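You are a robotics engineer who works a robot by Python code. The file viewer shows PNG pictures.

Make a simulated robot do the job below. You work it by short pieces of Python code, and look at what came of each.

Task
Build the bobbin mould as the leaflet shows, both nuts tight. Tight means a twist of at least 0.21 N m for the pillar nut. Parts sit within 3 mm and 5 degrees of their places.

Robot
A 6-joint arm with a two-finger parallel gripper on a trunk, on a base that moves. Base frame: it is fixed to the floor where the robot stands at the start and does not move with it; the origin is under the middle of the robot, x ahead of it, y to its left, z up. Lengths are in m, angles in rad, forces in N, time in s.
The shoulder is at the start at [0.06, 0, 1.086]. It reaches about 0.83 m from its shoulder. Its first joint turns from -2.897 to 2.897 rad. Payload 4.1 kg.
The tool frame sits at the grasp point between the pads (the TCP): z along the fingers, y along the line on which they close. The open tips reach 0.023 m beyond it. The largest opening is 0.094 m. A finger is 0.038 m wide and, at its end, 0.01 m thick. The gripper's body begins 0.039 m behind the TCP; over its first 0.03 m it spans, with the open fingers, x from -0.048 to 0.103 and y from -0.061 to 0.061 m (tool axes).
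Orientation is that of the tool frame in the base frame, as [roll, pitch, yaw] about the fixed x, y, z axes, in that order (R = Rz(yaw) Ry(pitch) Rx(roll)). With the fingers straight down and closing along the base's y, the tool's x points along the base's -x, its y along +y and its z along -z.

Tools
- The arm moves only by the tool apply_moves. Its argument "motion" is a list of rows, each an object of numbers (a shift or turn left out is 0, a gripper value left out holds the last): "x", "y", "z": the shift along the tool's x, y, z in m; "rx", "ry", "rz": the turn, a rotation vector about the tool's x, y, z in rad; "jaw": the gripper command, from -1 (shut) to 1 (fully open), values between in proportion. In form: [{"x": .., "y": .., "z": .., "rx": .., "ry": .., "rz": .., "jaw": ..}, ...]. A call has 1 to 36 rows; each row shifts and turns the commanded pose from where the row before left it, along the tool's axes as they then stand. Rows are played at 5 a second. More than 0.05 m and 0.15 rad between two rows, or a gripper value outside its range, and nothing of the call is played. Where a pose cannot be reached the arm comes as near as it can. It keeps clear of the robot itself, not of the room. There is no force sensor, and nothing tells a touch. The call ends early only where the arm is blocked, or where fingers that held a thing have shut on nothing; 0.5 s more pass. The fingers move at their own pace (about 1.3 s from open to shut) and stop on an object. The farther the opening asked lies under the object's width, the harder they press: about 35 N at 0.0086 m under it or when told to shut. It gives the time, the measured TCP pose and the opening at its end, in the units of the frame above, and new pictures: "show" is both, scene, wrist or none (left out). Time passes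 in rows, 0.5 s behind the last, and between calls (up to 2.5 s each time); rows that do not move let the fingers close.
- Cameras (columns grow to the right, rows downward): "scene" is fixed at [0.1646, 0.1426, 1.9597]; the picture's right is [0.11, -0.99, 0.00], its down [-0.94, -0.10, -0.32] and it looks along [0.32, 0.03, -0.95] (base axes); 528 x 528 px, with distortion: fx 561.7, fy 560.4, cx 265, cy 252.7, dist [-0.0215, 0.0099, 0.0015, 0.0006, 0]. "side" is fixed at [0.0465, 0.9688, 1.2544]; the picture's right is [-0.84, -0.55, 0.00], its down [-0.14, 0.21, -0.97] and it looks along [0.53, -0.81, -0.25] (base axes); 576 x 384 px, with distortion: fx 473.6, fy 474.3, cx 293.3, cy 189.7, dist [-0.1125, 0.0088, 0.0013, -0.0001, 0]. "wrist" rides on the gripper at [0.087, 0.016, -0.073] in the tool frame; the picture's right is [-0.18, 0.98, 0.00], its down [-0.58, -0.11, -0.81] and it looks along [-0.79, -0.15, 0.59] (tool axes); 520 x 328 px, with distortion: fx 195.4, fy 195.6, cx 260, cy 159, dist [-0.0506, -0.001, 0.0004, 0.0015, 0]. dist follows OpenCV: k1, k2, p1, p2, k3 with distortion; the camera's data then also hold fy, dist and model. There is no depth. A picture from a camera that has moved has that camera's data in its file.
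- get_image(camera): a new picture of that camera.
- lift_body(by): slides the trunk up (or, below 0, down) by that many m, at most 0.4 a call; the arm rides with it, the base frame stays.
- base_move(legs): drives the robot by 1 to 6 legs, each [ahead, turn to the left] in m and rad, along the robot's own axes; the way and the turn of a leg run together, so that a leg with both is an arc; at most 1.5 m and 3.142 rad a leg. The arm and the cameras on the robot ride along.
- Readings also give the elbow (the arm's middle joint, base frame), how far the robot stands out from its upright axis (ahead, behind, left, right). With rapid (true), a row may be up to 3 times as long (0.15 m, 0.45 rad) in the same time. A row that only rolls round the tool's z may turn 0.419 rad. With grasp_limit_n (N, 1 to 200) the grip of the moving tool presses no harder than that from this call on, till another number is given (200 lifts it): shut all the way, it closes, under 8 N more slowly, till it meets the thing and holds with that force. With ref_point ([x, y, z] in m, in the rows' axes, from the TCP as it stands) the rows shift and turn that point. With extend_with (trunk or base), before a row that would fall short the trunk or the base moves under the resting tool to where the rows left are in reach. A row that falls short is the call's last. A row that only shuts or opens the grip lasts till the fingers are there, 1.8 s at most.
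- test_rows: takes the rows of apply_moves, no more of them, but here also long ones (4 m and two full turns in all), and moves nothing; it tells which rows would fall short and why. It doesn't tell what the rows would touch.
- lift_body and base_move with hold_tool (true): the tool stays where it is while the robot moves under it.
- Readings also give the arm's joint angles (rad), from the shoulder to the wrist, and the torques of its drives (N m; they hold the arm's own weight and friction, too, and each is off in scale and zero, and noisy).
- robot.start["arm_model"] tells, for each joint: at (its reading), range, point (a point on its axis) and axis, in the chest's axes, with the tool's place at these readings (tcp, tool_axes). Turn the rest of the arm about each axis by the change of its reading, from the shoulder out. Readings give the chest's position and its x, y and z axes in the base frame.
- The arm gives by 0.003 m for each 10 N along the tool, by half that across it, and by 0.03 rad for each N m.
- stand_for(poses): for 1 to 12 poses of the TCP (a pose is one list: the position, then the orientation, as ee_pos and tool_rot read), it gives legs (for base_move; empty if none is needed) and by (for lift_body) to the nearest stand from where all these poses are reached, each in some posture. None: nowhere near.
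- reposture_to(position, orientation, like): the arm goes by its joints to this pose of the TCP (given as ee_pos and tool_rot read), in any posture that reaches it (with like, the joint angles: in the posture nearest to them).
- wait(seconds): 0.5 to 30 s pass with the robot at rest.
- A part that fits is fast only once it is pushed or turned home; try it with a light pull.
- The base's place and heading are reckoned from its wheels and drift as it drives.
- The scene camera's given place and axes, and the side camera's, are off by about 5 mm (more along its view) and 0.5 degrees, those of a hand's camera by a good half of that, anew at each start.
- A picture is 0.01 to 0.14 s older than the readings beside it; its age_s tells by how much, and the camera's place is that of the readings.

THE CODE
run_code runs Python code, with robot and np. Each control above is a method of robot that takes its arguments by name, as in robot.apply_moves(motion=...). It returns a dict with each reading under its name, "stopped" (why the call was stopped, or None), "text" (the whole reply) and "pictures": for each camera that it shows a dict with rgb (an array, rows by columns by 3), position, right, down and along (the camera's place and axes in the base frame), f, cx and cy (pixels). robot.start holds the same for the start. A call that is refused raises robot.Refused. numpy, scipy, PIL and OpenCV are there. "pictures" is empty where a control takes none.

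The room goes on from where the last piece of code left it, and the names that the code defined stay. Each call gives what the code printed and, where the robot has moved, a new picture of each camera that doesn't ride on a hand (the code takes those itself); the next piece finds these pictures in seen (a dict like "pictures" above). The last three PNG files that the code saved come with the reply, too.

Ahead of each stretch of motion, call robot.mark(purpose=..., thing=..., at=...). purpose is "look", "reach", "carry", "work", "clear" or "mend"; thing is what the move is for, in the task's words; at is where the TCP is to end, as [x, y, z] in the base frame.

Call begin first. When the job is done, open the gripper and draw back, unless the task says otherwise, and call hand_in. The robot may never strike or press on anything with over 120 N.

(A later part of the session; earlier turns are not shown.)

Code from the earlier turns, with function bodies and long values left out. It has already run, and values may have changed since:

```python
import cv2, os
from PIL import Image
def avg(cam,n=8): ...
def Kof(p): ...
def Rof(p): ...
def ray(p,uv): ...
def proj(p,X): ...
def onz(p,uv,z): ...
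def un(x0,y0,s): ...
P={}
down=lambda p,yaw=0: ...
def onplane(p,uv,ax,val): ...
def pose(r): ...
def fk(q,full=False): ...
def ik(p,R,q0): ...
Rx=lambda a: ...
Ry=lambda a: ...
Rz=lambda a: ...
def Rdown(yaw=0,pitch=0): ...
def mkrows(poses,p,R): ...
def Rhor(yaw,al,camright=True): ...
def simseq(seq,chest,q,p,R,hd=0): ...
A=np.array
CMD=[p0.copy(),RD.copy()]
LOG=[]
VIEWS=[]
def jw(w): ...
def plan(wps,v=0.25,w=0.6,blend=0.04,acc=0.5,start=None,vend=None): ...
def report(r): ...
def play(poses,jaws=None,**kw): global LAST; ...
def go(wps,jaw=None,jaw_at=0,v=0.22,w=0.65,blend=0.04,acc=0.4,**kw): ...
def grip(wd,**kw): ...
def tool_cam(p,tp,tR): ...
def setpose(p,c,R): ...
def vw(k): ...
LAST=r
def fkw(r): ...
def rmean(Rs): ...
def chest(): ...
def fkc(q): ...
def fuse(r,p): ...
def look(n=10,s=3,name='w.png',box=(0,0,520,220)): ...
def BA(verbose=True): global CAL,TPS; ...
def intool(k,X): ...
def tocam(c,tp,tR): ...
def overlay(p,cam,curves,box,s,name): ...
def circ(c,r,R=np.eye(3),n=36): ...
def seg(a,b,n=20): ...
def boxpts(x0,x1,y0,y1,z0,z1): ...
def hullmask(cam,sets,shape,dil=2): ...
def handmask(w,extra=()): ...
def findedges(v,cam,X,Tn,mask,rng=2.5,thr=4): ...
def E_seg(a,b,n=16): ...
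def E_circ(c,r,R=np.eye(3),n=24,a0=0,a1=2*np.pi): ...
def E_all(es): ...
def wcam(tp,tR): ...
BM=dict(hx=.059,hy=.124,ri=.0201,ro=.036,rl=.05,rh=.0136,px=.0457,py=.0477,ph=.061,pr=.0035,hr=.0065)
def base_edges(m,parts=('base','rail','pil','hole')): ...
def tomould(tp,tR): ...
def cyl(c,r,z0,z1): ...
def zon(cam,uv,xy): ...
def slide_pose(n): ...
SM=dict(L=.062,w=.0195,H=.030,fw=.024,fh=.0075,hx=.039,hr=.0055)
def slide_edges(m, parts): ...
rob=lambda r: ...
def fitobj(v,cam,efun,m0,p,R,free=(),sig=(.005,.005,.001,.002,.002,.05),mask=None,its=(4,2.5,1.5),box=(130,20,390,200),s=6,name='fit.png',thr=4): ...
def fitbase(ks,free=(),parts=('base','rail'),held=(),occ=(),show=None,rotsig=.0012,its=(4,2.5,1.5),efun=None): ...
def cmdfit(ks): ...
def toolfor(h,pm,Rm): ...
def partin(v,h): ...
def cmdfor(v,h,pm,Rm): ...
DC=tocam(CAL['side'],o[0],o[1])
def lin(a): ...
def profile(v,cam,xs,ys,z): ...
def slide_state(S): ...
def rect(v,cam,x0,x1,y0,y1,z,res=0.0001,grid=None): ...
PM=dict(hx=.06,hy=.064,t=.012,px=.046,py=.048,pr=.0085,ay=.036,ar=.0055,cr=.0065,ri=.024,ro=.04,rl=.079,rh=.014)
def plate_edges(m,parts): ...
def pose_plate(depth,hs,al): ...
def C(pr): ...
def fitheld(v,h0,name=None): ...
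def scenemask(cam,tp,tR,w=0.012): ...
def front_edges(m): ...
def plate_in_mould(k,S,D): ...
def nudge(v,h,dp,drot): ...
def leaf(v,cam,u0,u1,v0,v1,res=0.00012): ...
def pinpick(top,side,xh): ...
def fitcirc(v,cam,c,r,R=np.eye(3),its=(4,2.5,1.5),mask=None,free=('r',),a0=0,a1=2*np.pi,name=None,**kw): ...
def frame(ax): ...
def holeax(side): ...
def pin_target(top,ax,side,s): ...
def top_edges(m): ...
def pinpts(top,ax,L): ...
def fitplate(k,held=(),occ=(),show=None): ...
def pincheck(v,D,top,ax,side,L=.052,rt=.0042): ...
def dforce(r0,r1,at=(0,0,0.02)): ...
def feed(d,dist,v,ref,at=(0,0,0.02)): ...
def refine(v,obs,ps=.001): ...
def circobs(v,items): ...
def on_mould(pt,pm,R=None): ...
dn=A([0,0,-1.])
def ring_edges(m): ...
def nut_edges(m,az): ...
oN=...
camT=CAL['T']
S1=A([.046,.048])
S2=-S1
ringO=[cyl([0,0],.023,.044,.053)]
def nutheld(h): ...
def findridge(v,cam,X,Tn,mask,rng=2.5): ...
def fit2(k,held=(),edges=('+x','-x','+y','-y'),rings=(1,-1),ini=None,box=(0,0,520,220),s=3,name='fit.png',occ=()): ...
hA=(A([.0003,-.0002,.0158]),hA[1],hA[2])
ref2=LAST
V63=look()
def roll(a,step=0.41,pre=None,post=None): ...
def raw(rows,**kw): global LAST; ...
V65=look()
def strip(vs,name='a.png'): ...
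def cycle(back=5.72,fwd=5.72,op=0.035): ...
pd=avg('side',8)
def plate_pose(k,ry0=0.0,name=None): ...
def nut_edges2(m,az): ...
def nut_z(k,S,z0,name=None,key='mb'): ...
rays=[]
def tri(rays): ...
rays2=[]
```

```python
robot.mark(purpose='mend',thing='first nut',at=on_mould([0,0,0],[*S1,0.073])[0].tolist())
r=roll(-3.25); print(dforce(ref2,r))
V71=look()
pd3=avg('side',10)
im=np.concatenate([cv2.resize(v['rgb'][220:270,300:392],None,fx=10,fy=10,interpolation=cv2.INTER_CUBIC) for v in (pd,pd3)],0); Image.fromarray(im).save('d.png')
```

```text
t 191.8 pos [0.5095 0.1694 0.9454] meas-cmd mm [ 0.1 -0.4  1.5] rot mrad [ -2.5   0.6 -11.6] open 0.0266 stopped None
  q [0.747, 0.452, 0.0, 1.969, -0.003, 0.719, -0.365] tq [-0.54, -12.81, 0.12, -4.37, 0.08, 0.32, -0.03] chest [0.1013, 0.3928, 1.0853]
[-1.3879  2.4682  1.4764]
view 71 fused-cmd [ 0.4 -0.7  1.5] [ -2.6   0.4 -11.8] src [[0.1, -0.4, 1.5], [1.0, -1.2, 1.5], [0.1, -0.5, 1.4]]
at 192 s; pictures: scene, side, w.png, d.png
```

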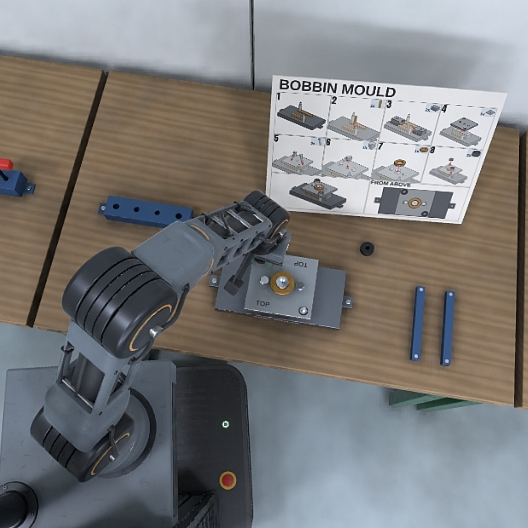

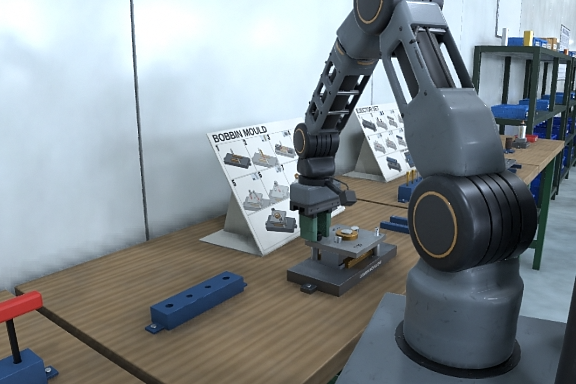

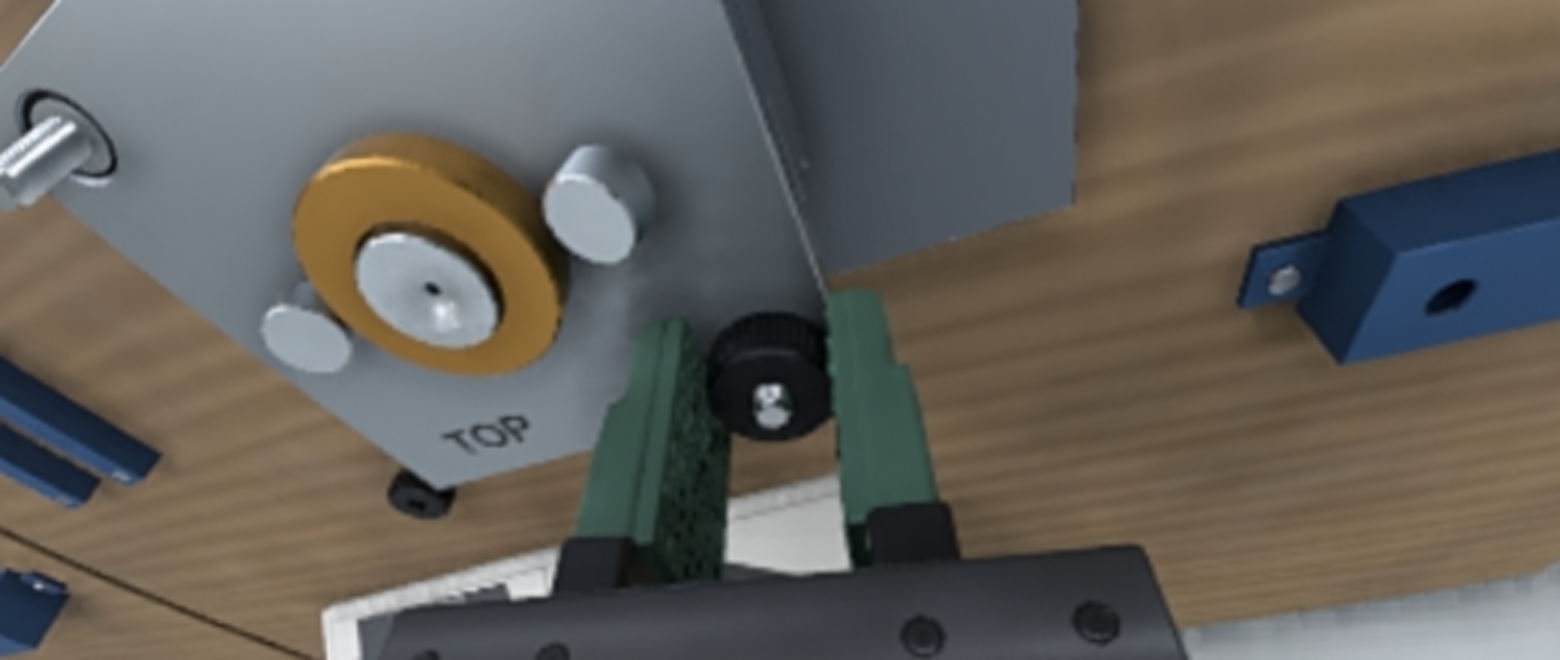

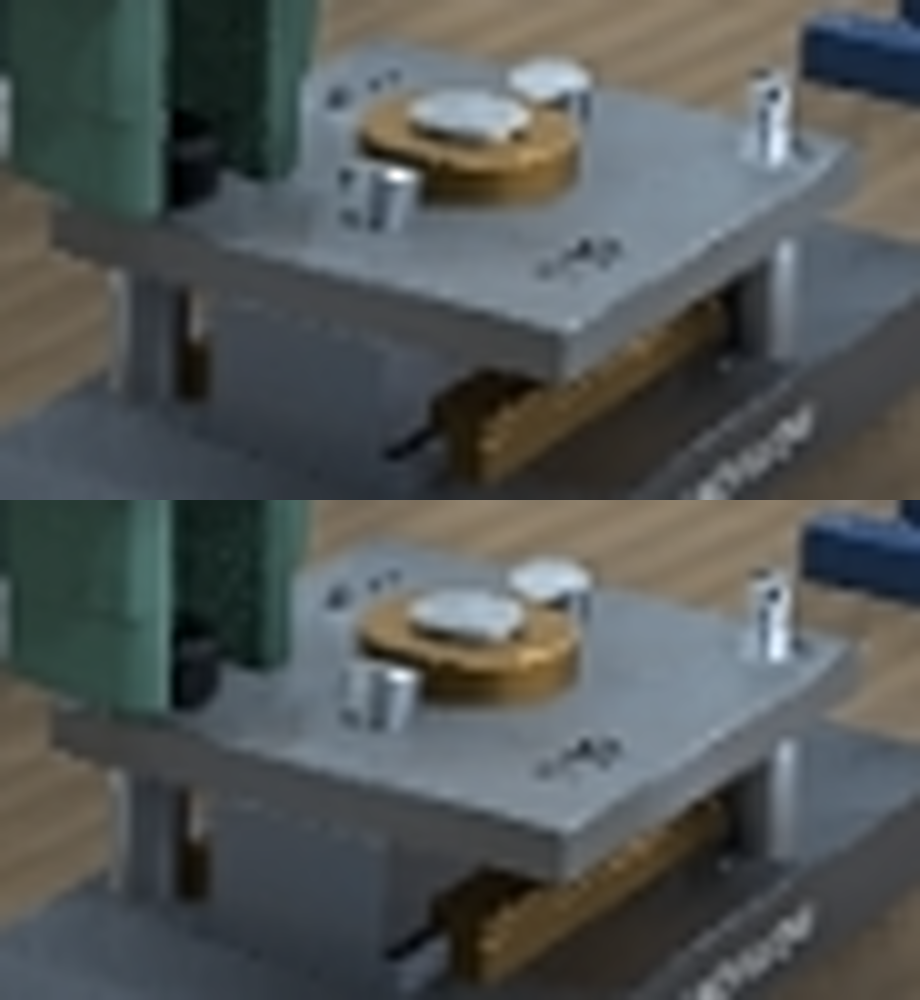

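```python
ps2=avg('scene',8)
print(P['nutB'])
overlay(ps2,CAL['scene'],[circ([P['nutB'][0],P['nutB'][1],0.8608],.0137,np.eye(3),30)],(330,200,410,280),10,'s.png')
g=A([P['nutB'][0],P['nutB'][1],0.895]); p0=CMD[0].copy()
wps=[(p0+[0,0,0.040],CMD[1],0.12),(A([0.555,0.03,0.975]),Rdown(0.15)),(g+[0,0,0.03],Rdown(0.3)),(g,Rdown(0.3),0.08)]
pl=plan(wps,0.22,0.65,0.03,0.4); print(len(pl))
print(robot.test_rows(motion=mkrows(pl,*CMD))['text'])
print(np.round([a[0] for a in pl],3))
d=(pd3['rgb'].astype(float)-pd['rgb'].astype(float))[220:270,300:392]; Image.fromarray(cv2.resize(np.clip(128+3*d,0,255).astype(np.uint8),None,fx=10,fy=10,interpolation=cv2.INTER_CUBIC)).save('d.png')
```

```text
[ 0.5689 -0.0456  0.8607]
11
every row is in reach
[[ 0.509  0.17   0.951]
 [ 0.509  0.17   0.97 ]
 [ 0.517  0.148  0.982]
 [ 0.529  0.11   0.98 ]
 [ 0.541  0.072  0.978]
 [ 0.553  0.034  0.972]
 [ 0.561 -0.001  0.955]
 [ 0.566 -0.031  0.935]
 [ 0.569 -0.045  0.917]
 [ 0.569 -0.046  0.902]
 [ 0.569 -0.046  0.895]]
at 192 s; pictures: scene, side, s.png, d.png
```

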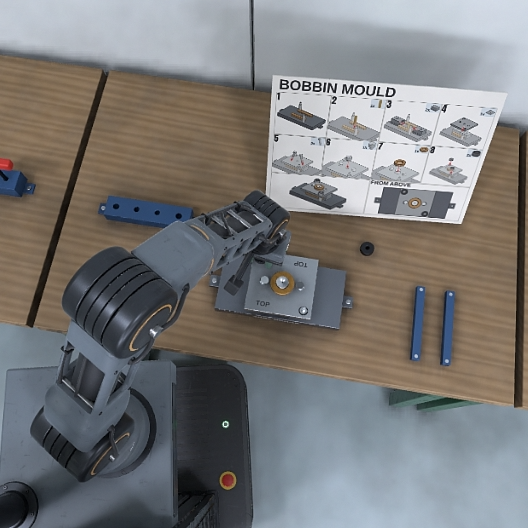

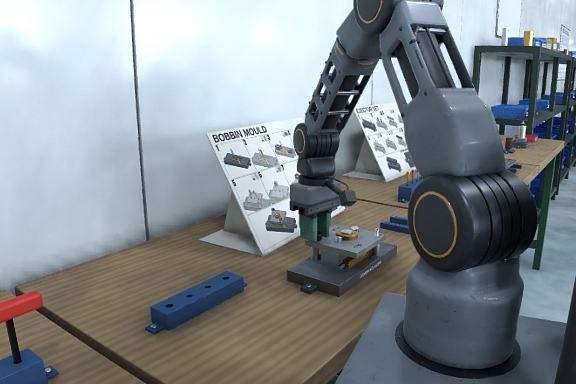

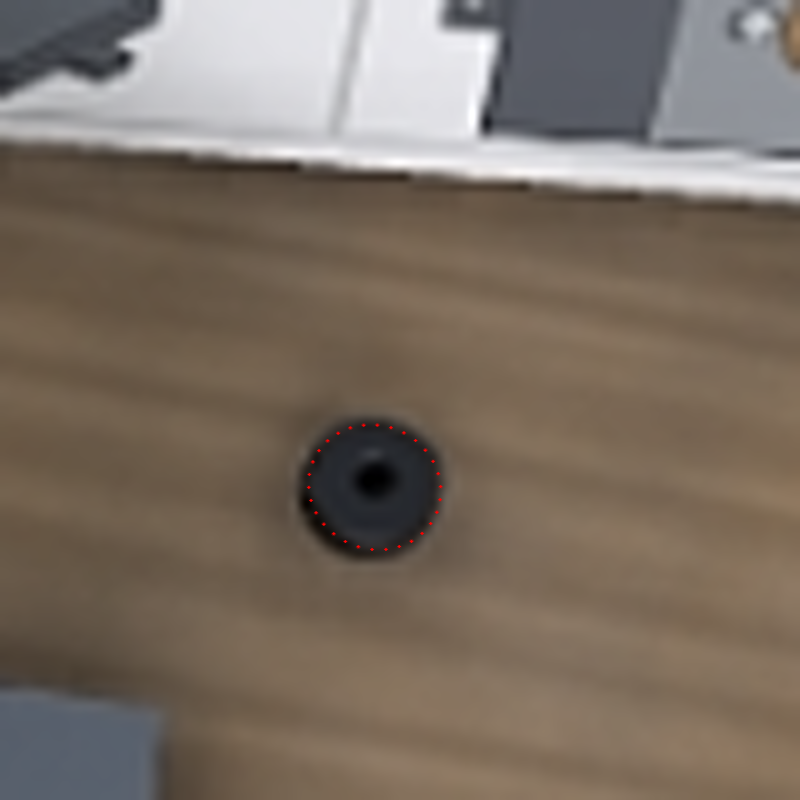

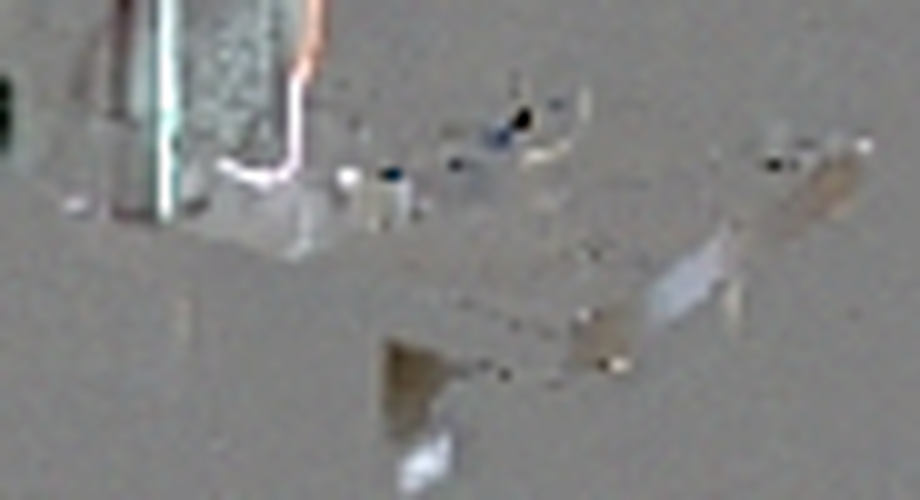

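```python
C1=(CMD[0].copy(),CMD[1].copy())
g=A([0.5700,-0.0458,0.894]); p0=CMD[0].copy()
robot.mark(purpose='reach',thing='second nut',at=[0.570,-0.0458,0.877])
wps=[(p0+[0,0,0.045],CMD[1],0.12),(A([0.555,0.03,0.978]),Rdown(0.15)),(g+[0,0,0.03],Rdown(0.3)),(g,Rdown(0.3),0.08)]
pl=plan(wps,0.22,0.65,0.03,0.4)
r=play([(p0,CMD[1].copy())]+pl,[jw(0.038)]+[None]*3+[jw(0.046)]*(len(pl)-3))
V72=look()
camW=wcam(V72['tp'],V72['tR']); d=camW['position'][:2]-g[:2]
oB=fitobj(V72,camW,lambda m:nut_edges(m,np.arctan2(d[1],d[0])),oN[2],A([.570,-.0458,.8608]),np.eye(3),sig=(.005,.005,.0004,.002,.002,.001),box=(215,65,305,150),s=10)
print(V72['tR'].T@(oB[0]-V72['tp']))
```

```text
t 195.1 pos [ 0.5695 -0.0452  0.8952] meas-cmd mm [-0.5  0.6  1.2] rot mrad [-0.   2.1 -3.4] open 0.0457 stopped None
  q [0.988, 1.077, 0.0, 0.995, -0.002, 1.07, -1.126] tq [0.14, -20.2, 0.03, -6.86, 0.0, -0.07, 0.02] chest [0.1012, 0.3931, 1.0853]
view 72 fused-cmd [-0.4  1.4  1.2] [-0.4  1.6 -3.5] src [[-0.5, 0.6, 1.2], [0.0, 2.1, 1.0], [-0.6, 1.4, 1.4]]
n 68 med 0.181 {} p [ 0.5712 -0.047   0.8606] rot [-0.0001 -0.      0.    ]
[-0.0008 -0.0029  0.0346]
at 195 s; pictures: scene, side, w.png, fit.png
```

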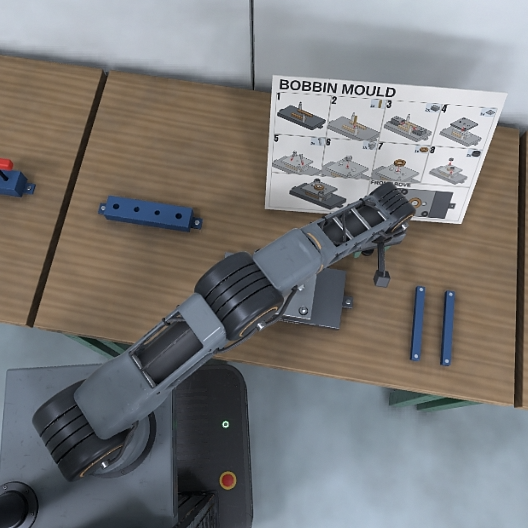

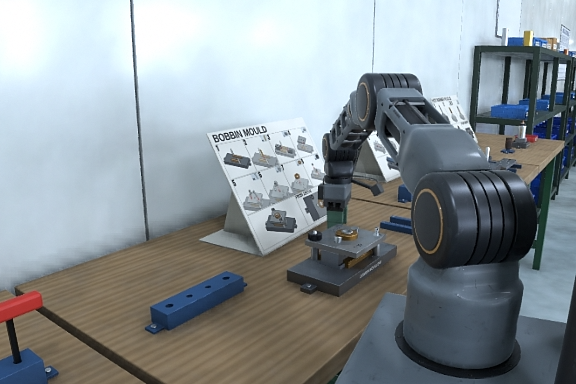

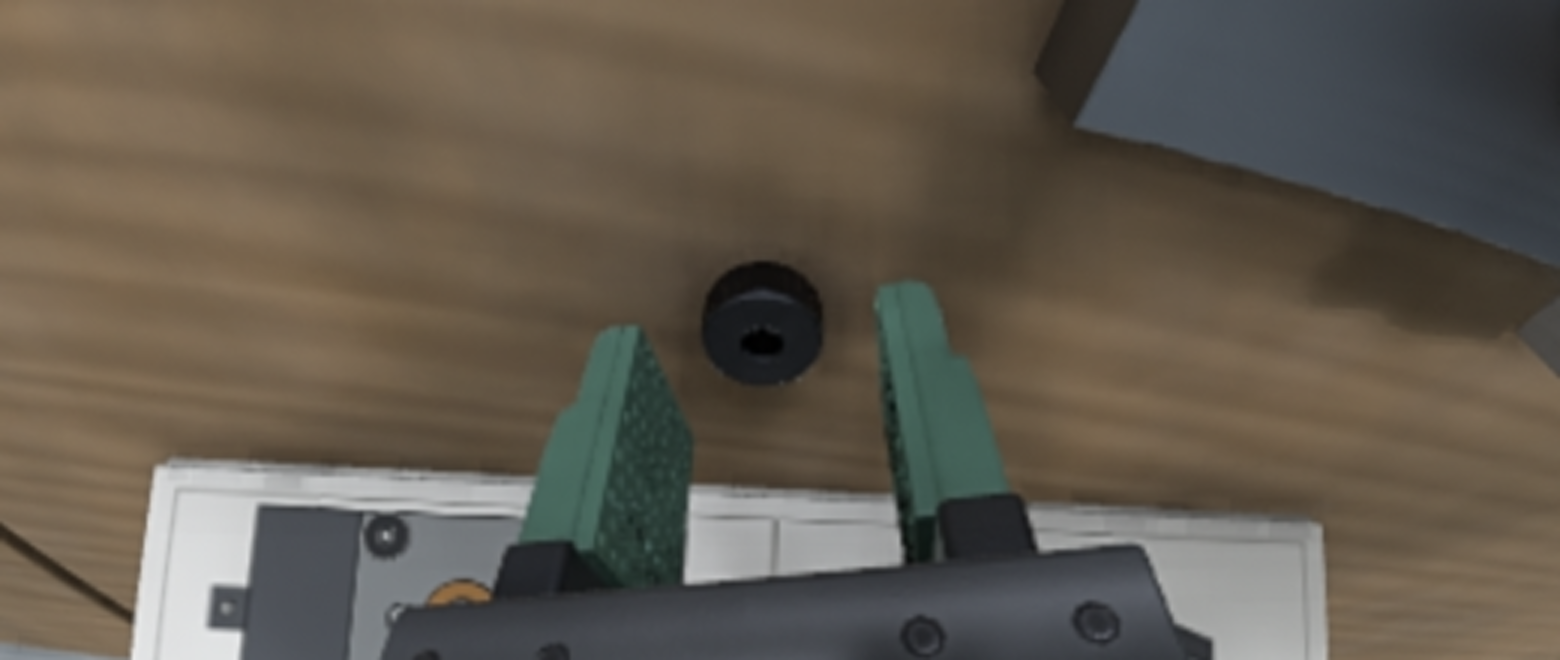

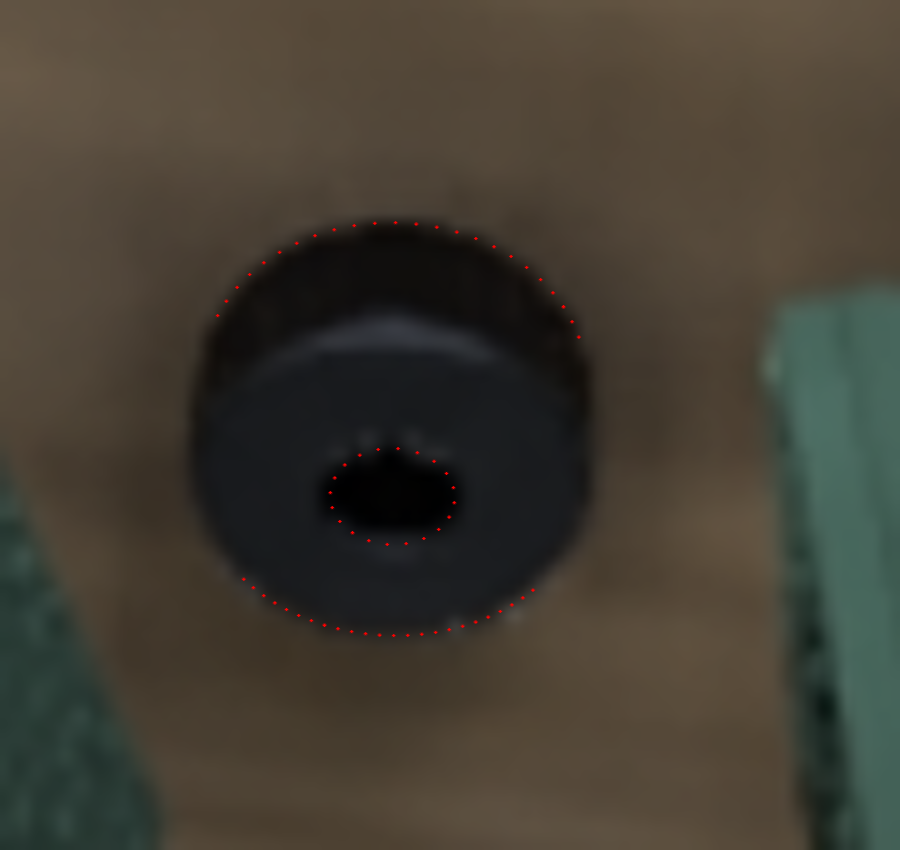

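```python
g=A([oB[0][0]-.0004,oB[0][1],0.8768]); Rg=Rdown(0.3)
c=g-(V72['tp']-CMD[0]); Rc=Rg@V72['tR'].T@CMD[1]
r0=LAST
ps_=plan([(c,Rc,0.05)])
r=play(ps_+[ps_[-1]],[jw(0.040)]*len(ps_)+[-1])
print(dforce(r0,r))
V73=look()
pn=V73['tR'].T@(oB[0]-V73['tp']); print(pn)
azb=np.arctan2(*( (V73['tR']@camT['position'])[[1,0]] ))
hB=fitobj(V73,camT,lambda m:nut_edges(m,azb),oN[2],pn*[1,0,1],V73['tR'].T,free=(),sig=(.003,.003,.002,.01,.01,.001),box=(215,85,305,160),s=10)
```

```text
t 196.7 pos [ 0.5708 -0.0474  0.8771] meas-cmd mm [-0.4  1.   1.5] rot mrad [-0.5  3.7 -6.9] open 0.0265 stopped None
  q [0.99, 1.122, 0.0, 0.963, -0.002, 1.056, -1.127] tq [0.59, -20.59, 0.1, -6.24, 0.02, -0.01, -0.01] chest [0.1013, 0.393, 1.0853]
[-0.7309  0.1972  0.0159]
view 73 fused-cmd [-0.2  1.2  1.7] [-0.7  3.7 -7.3] src [[-0.4, 1.0, 1.5], [0.0, 1.8, 1.1], [-0.4, 0.7, 2.5]]
[-0.0004  0.0001  0.0167]
n 55 med 0.182 {} p [ 0.0006 -0.0002  0.0153] rot [ 3.1391  0.0039 -2.8454]
at 197 s; pictures: scene, side, w.png, fit.png
```

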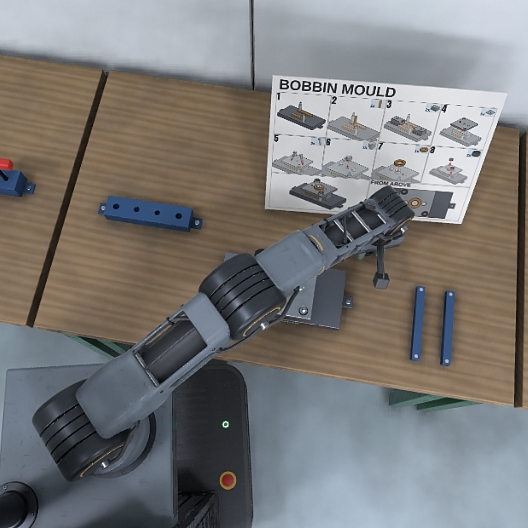

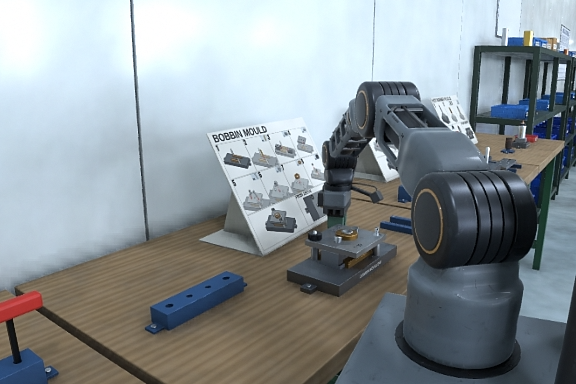

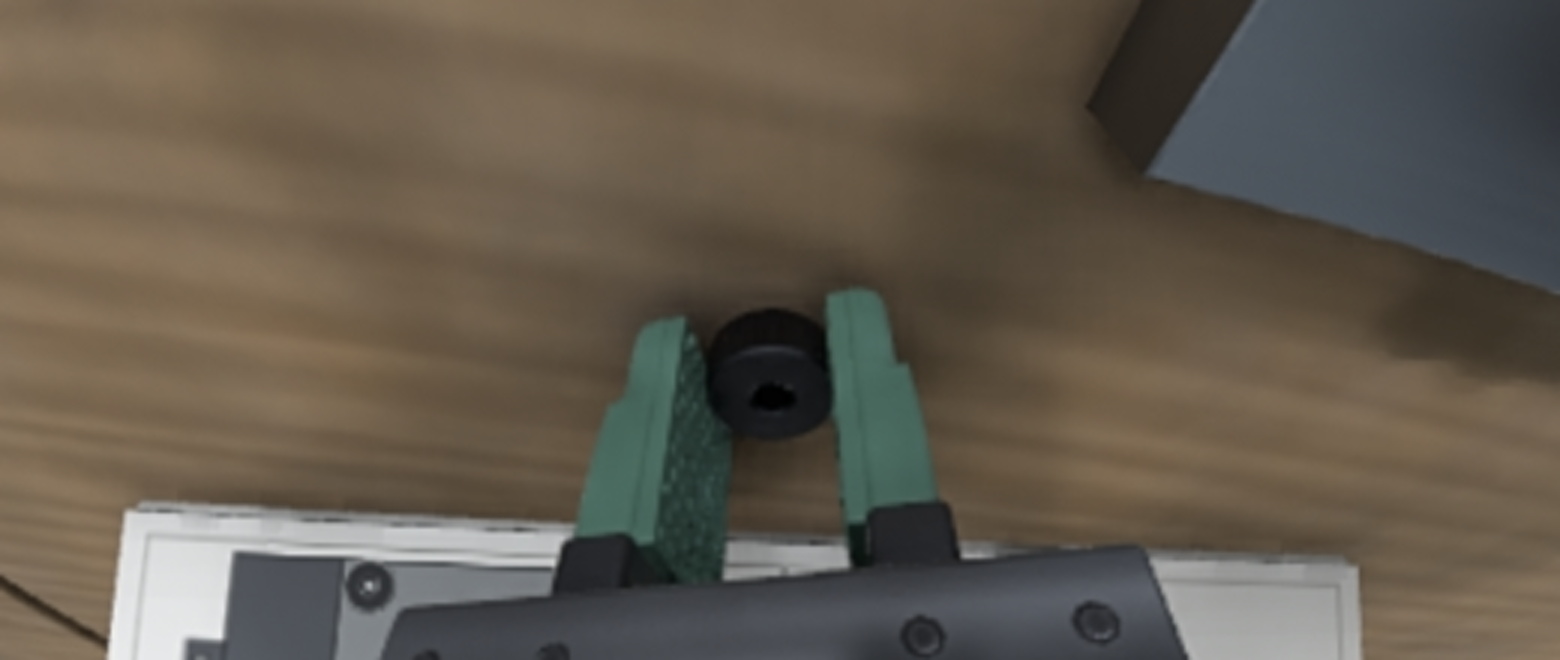

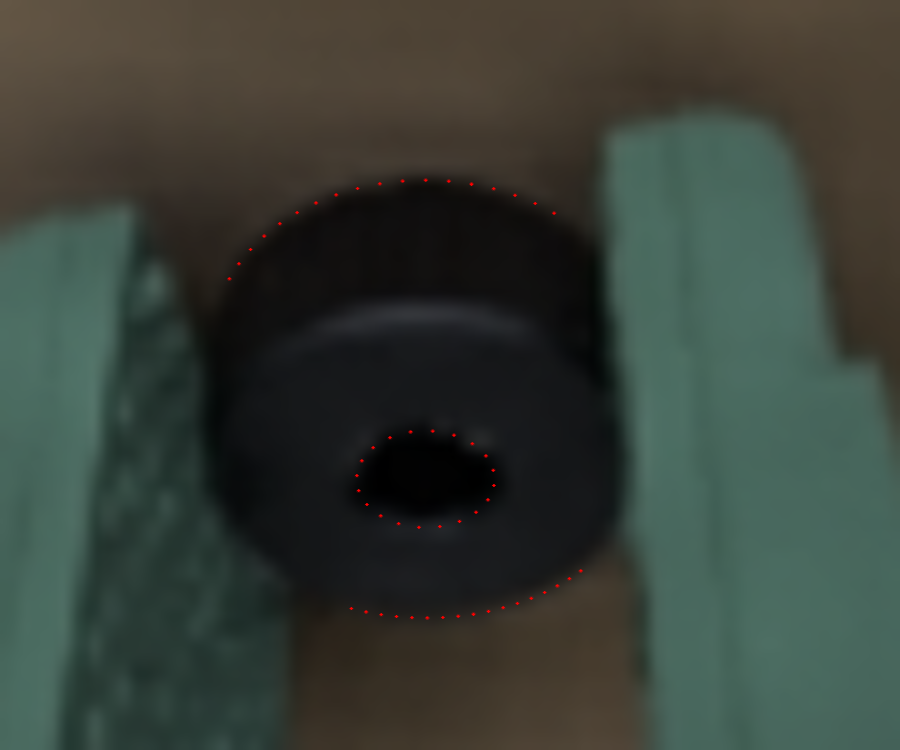

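```python
hB=(A([.0001,-.0002,.0158]),hB[1],hB[2])
Y2=1.93
g,Rg=on_mould([0,0,0],[*S2,0.0945],Rdown(Y2)); g=g+[-.0008,.0006,0]; print(g)
robot.mark(purpose='carry',thing='second nut',at=on_mould([0,0,0],[*S2,0.078])[0].tolist())
p0=CMD[0].copy()
r=go([(p0+[0,0,0.025],CMD[1],0.10),(A([0.535,-0.025,0.965]),Rdown(0.75)),(g+[0.006,-0.005,0.022],Rdown(1.82)),(g,Rg,0.05)],w=0.72,blend=0.05)
V74=look()
nut1O=[cyl(S1,.0145,.044,.057)]
fit2(74,nutheld(hB),rings=(-1,),ini=[0.001,-.0006,-.0005],occ=nut1O)
h=fitobj(V74,camT,lambda m:nut_edges(m,azb),oN[2],hB[0],hB[1],free=(),sig=(.003,.003,.002,.01,.01,.001),name=None)
pm,Rm=partin(V74,hB); print('nut top',pm*1e3,'axis',Rm[:,2],'bottom',(pm-Rm[:,2]*.012)*1e3)
pd4=avg('side',8); overlay(pd4,DC,[circ([*S2,.0615],.004,np.eye(3),20),circ(pm-Rm[:,2]*.012,.0137,np.eye(3),40),circ(pm,.0137,np.eye(3),40)],(352,195,402,245),18,'d.png')
```

```text
[0.4116 0.0797 0.9663]
t 200.1 pos [0.4109 0.0773 0.9677] meas-cmd mm [-0.7 -2.4  1.4] rot mrad [-0.2  0.6 -1.4] open 0.0265 stopped None
  q [1.072, 0.38, 0.0, 2.0, -0.002, 0.761, -2.841] tq [0.42, -12.24, 0.1, -5.49, 0.04, -0.04, 0.02] chest [0.1013, 0.393, 1.0853]
view 74 fused-cmd [-0.6 -1.2  0.9] [-0.6 -0.1 -1.6] src [[-0.7, -2.4, 1.4], [-0.2, -0.3, 0.6], [-1.1, -0.9, 0.8]]
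74 n 96 16 med 0.176 tool in mould [-46.61 -48.87  95.17] corr [ 0.8 -0.2 -0.3 -0.9  0.5  2.1] tool z [-0.0004 -0.0016 -1.    ]
n 55 med 0.112 {} p [ 0.0003 -0.0004  0.0156] rot [-3.1412 -0.0001 -2.8454]
nut top [-46.3926 -48.9037  79.3741] axis [-0.0016 -0.0027  1.    ] bottom [-46.3734 -48.8719  67.3741]
at 200 s; pictures: scene, side, w.png, fit.png, d.png
```

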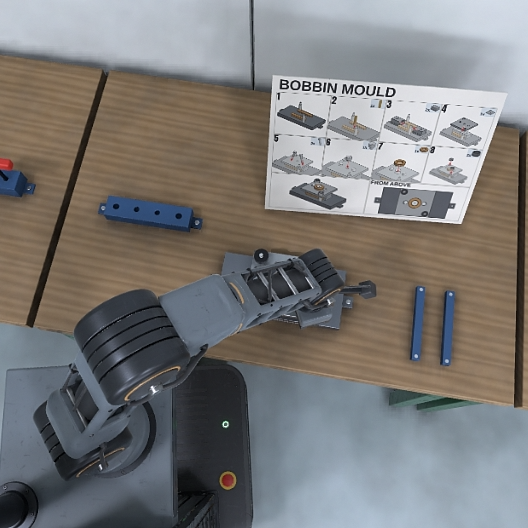

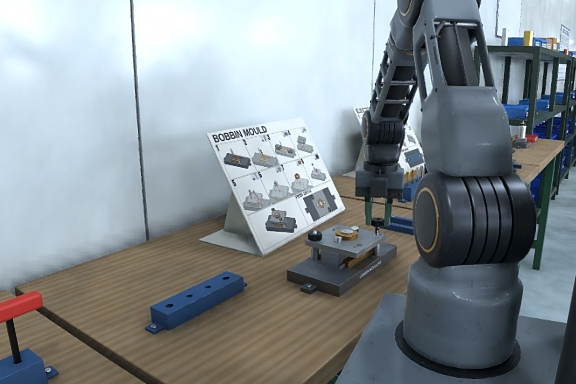

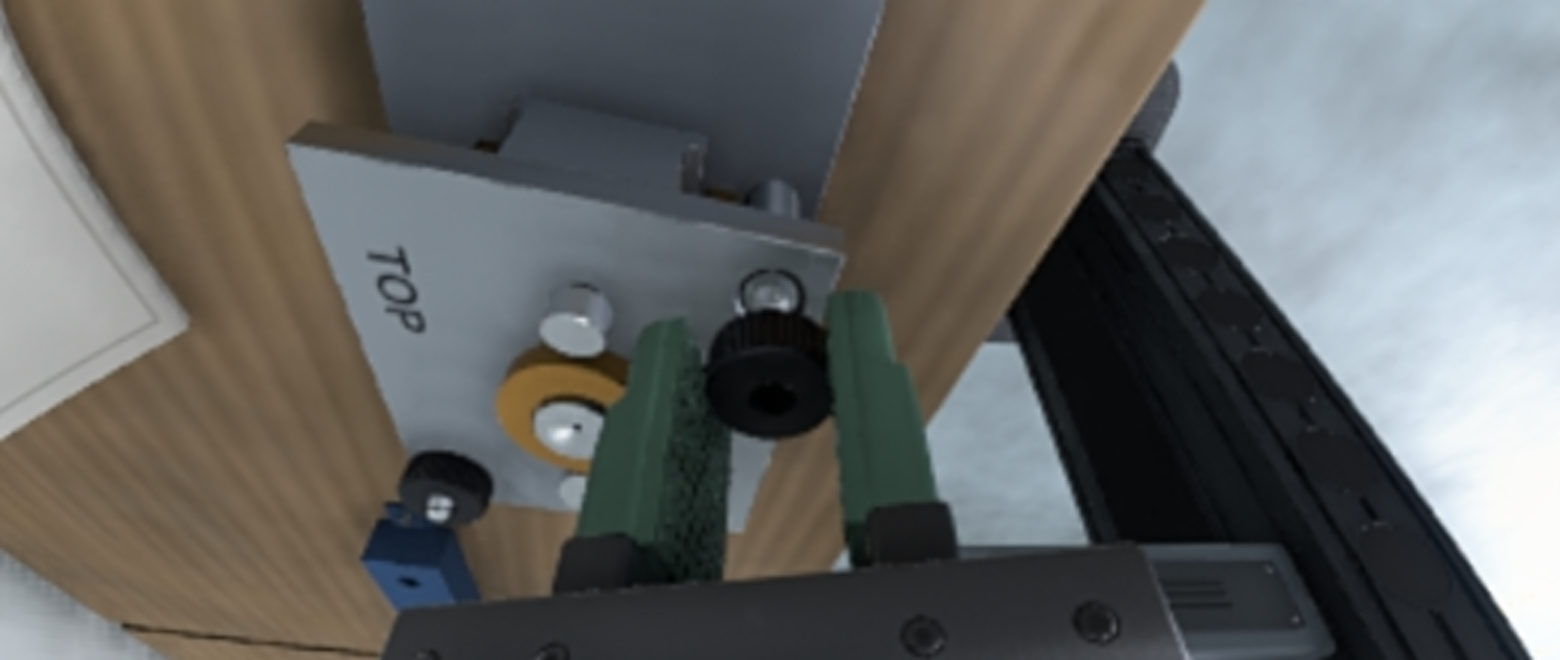

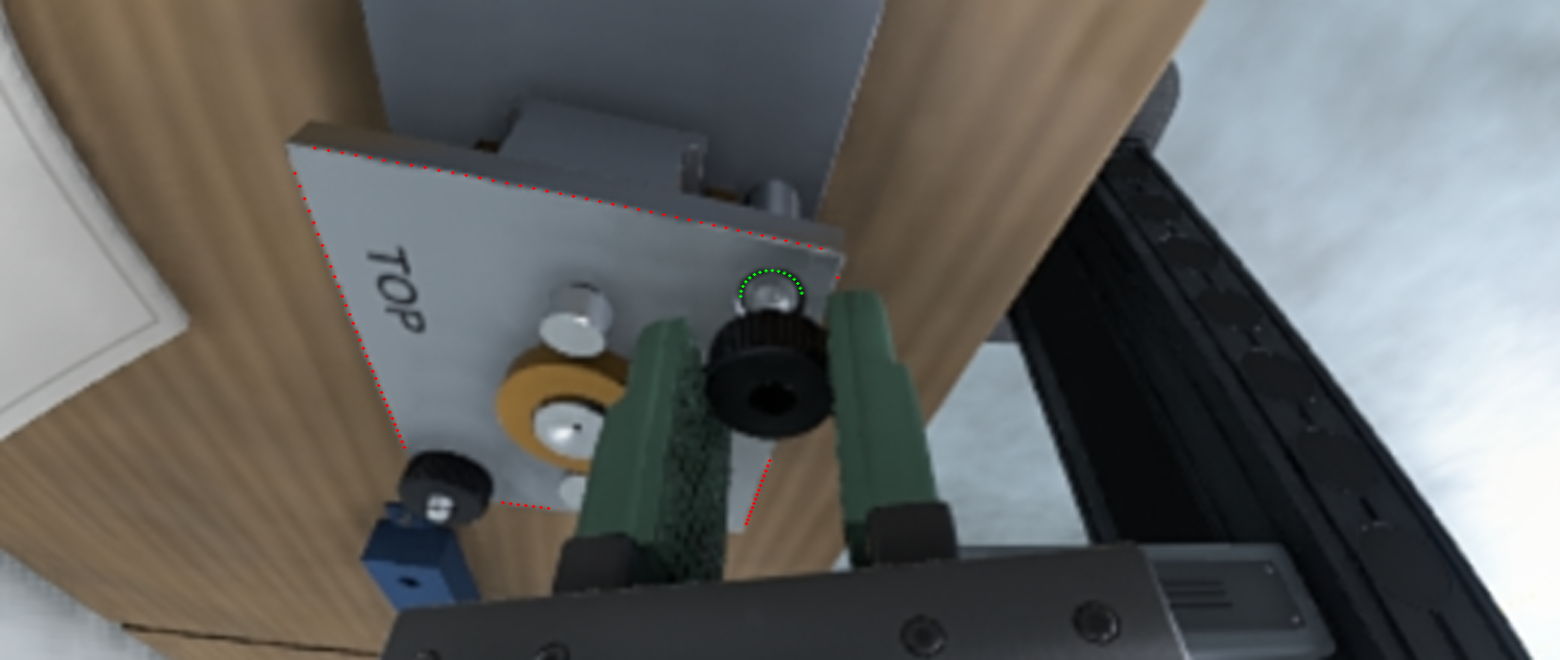

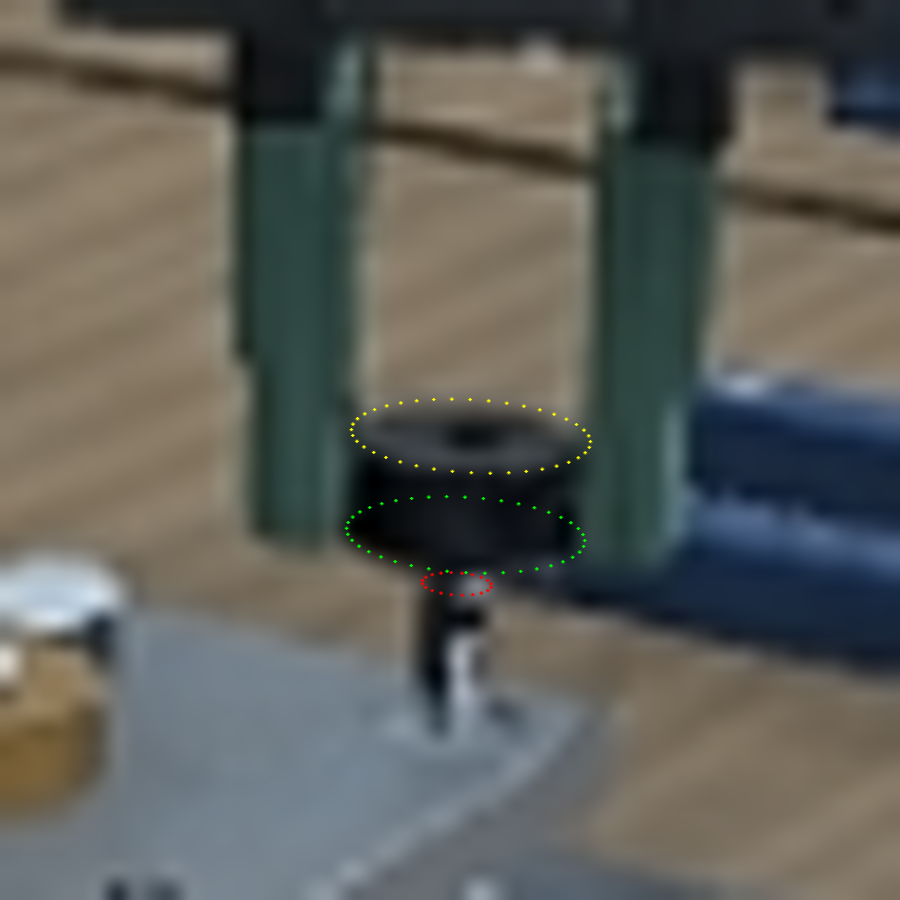

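```python
ref=LAST
c1,R1=nudge(V74,hB,A([.0005,.0008,-.003]),[0,0,0])
r=go([(c1,R1,0.02),(c1+[0,0,-.0075],R1,0.012)],blend=0.002)
f=dforce(ref,r); print(f)
if abs(f[2])<5.5:
    ref2=LAST
    f=feed(dn,0.0108,0.015,ref2)
V75=look()
fit2(75,nutheld(hB),rings=(),ini=[0.001,-.0003,-.0003],occ=nut1O,name=None)
strip([V74,V75,V63])
```

```text
t 201.4 pos [0.4118 0.08   0.9571] meas-cmd mm [-0.3 -0.5  1.3] rot mrad [-2.1 -0.1 -3.4] open 0.0265 stopped None
  q [1.066, 0.398, 0.0, 2.009, -0.002, 0.733, -2.834] tq [-0.06, -12.64, 0.06, -4.7, 0.08, 0.04, 0.03] chest [0.1012, 0.393, 1.0853]
[-0.0568  1.1712 -0.1297]
t 202.4 pos [0.4117 0.0803 0.9494] meas-cmd mm [-0.4 -0.2  4.4] rot mrad [-2.8  1.7 -3.4] open 0.0265 stopped None
  q [1.066, 0.415, 0.0, 2.011, -0.003, 0.714, -2.834] tq [-1.26, -9.79, 0.06, -2.98, 0.55, -0.17, -0.01] chest [0.1023, 0.3917, 1.087]
  force [ 3.   1.5 -7.9]
view 75 fused-cmd [-0.4 -0.1  4.8] [-2.8  1.3 -3.3] src [[-0.4, -0.2, 4.4], [-0.7, -0.2, 4.8], [-0.1, 0.2, 5.1]]
75 n 96 0 med 0.1 tool in mould [-46.7  -48.09  78.96] corr [ 0.1 -1.4  1.  -1.   0.2  0.1] tool z [-0.0014 -0.0039 -1.    ]
at 202 s; pictures: scene, side, w.png, a.png
```

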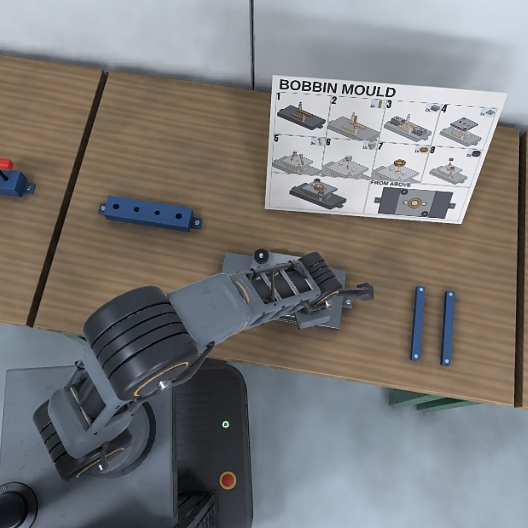

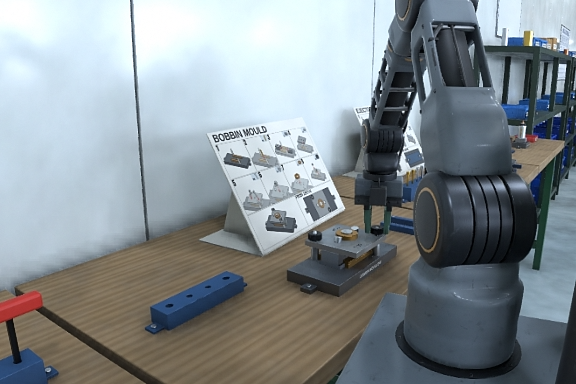

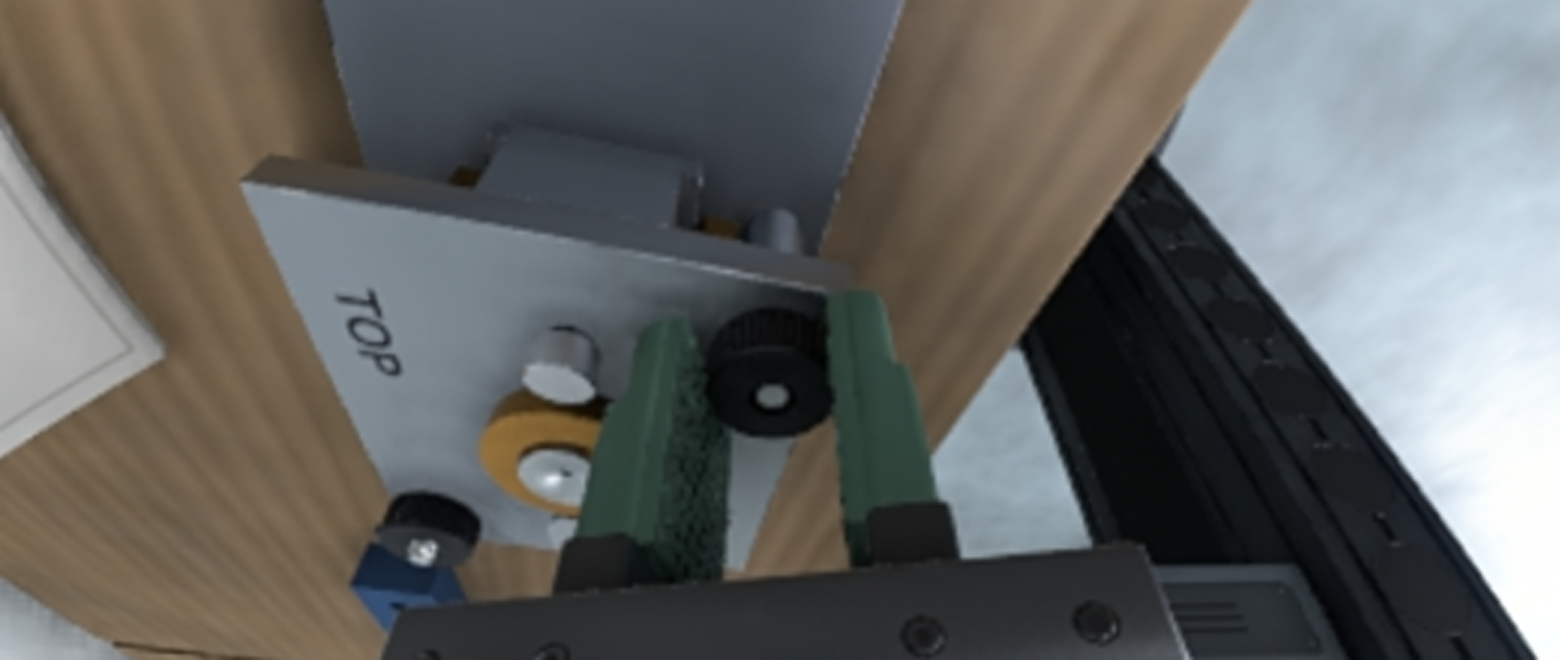

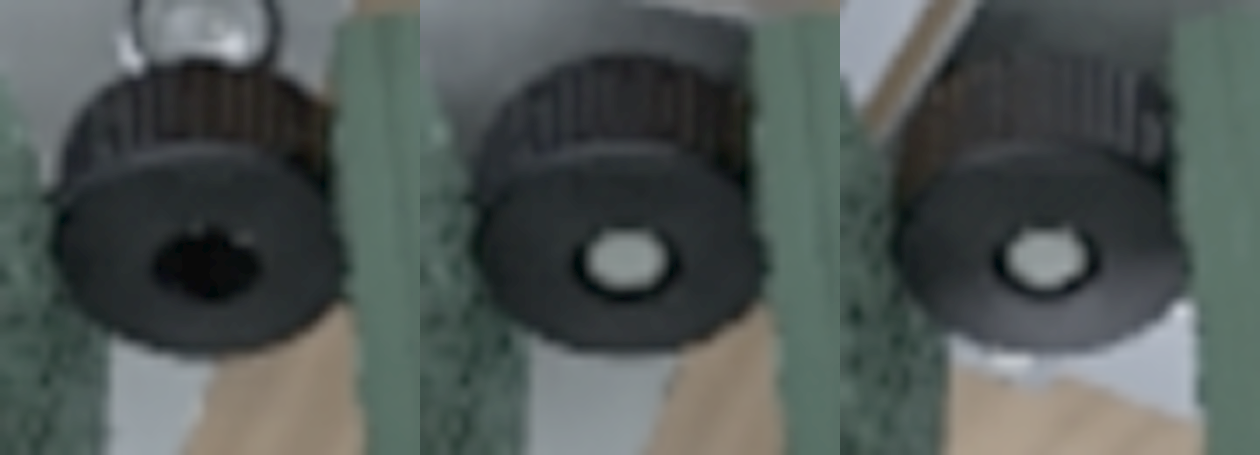

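```python
robot.mark(purpose='work',thing='second nut',at=on_mould([0,0,0],[*S2,0.073])[0].tolist())
r=roll(5.71); print(dforce(ref2,r))
V76=look()
fit2(76,nutheld(hB),rings=(),ini=[0.001,-.0003,-.0003],occ=nut1O,name=None)
strip([V75,V76,V65])
```

```text
t 205.6 pos [0.4109 0.0799 0.9498] meas-cmd mm [-1.2 -0.6  4.8] rot mrad [-4.9  1.1  4.4] open 0.0265 stopped None
  q [1.065, 0.417, 0.0, 2.011, -0.01, 0.712, 2.878] tq [-2.73, -10.07, 0.15, -3.81, 1.0, 0.13, 0.0] chest [0.1023, 0.3912, 1.0867]
[ 5.0795  4.5616 -4.9602]
view 76 fused-cmd [-1.  -0.4  4.3] [-4.8  2.2  3.3] src [[-1.2, -0.6, 4.8], [-1.5, -0.4, 3.9], [-0.4, -0.1, 4.3]]
76 n 63 0 med 0.092 tool in mould [-45.72 -47.41  76.03] corr [ 1.6 -0.3 -1.5 -0.5 -0.4  1.2] tool z [-0.0014 -0.0055 -1.    ]
at 206 s; pictures: scene, side, w.png, a.png
```

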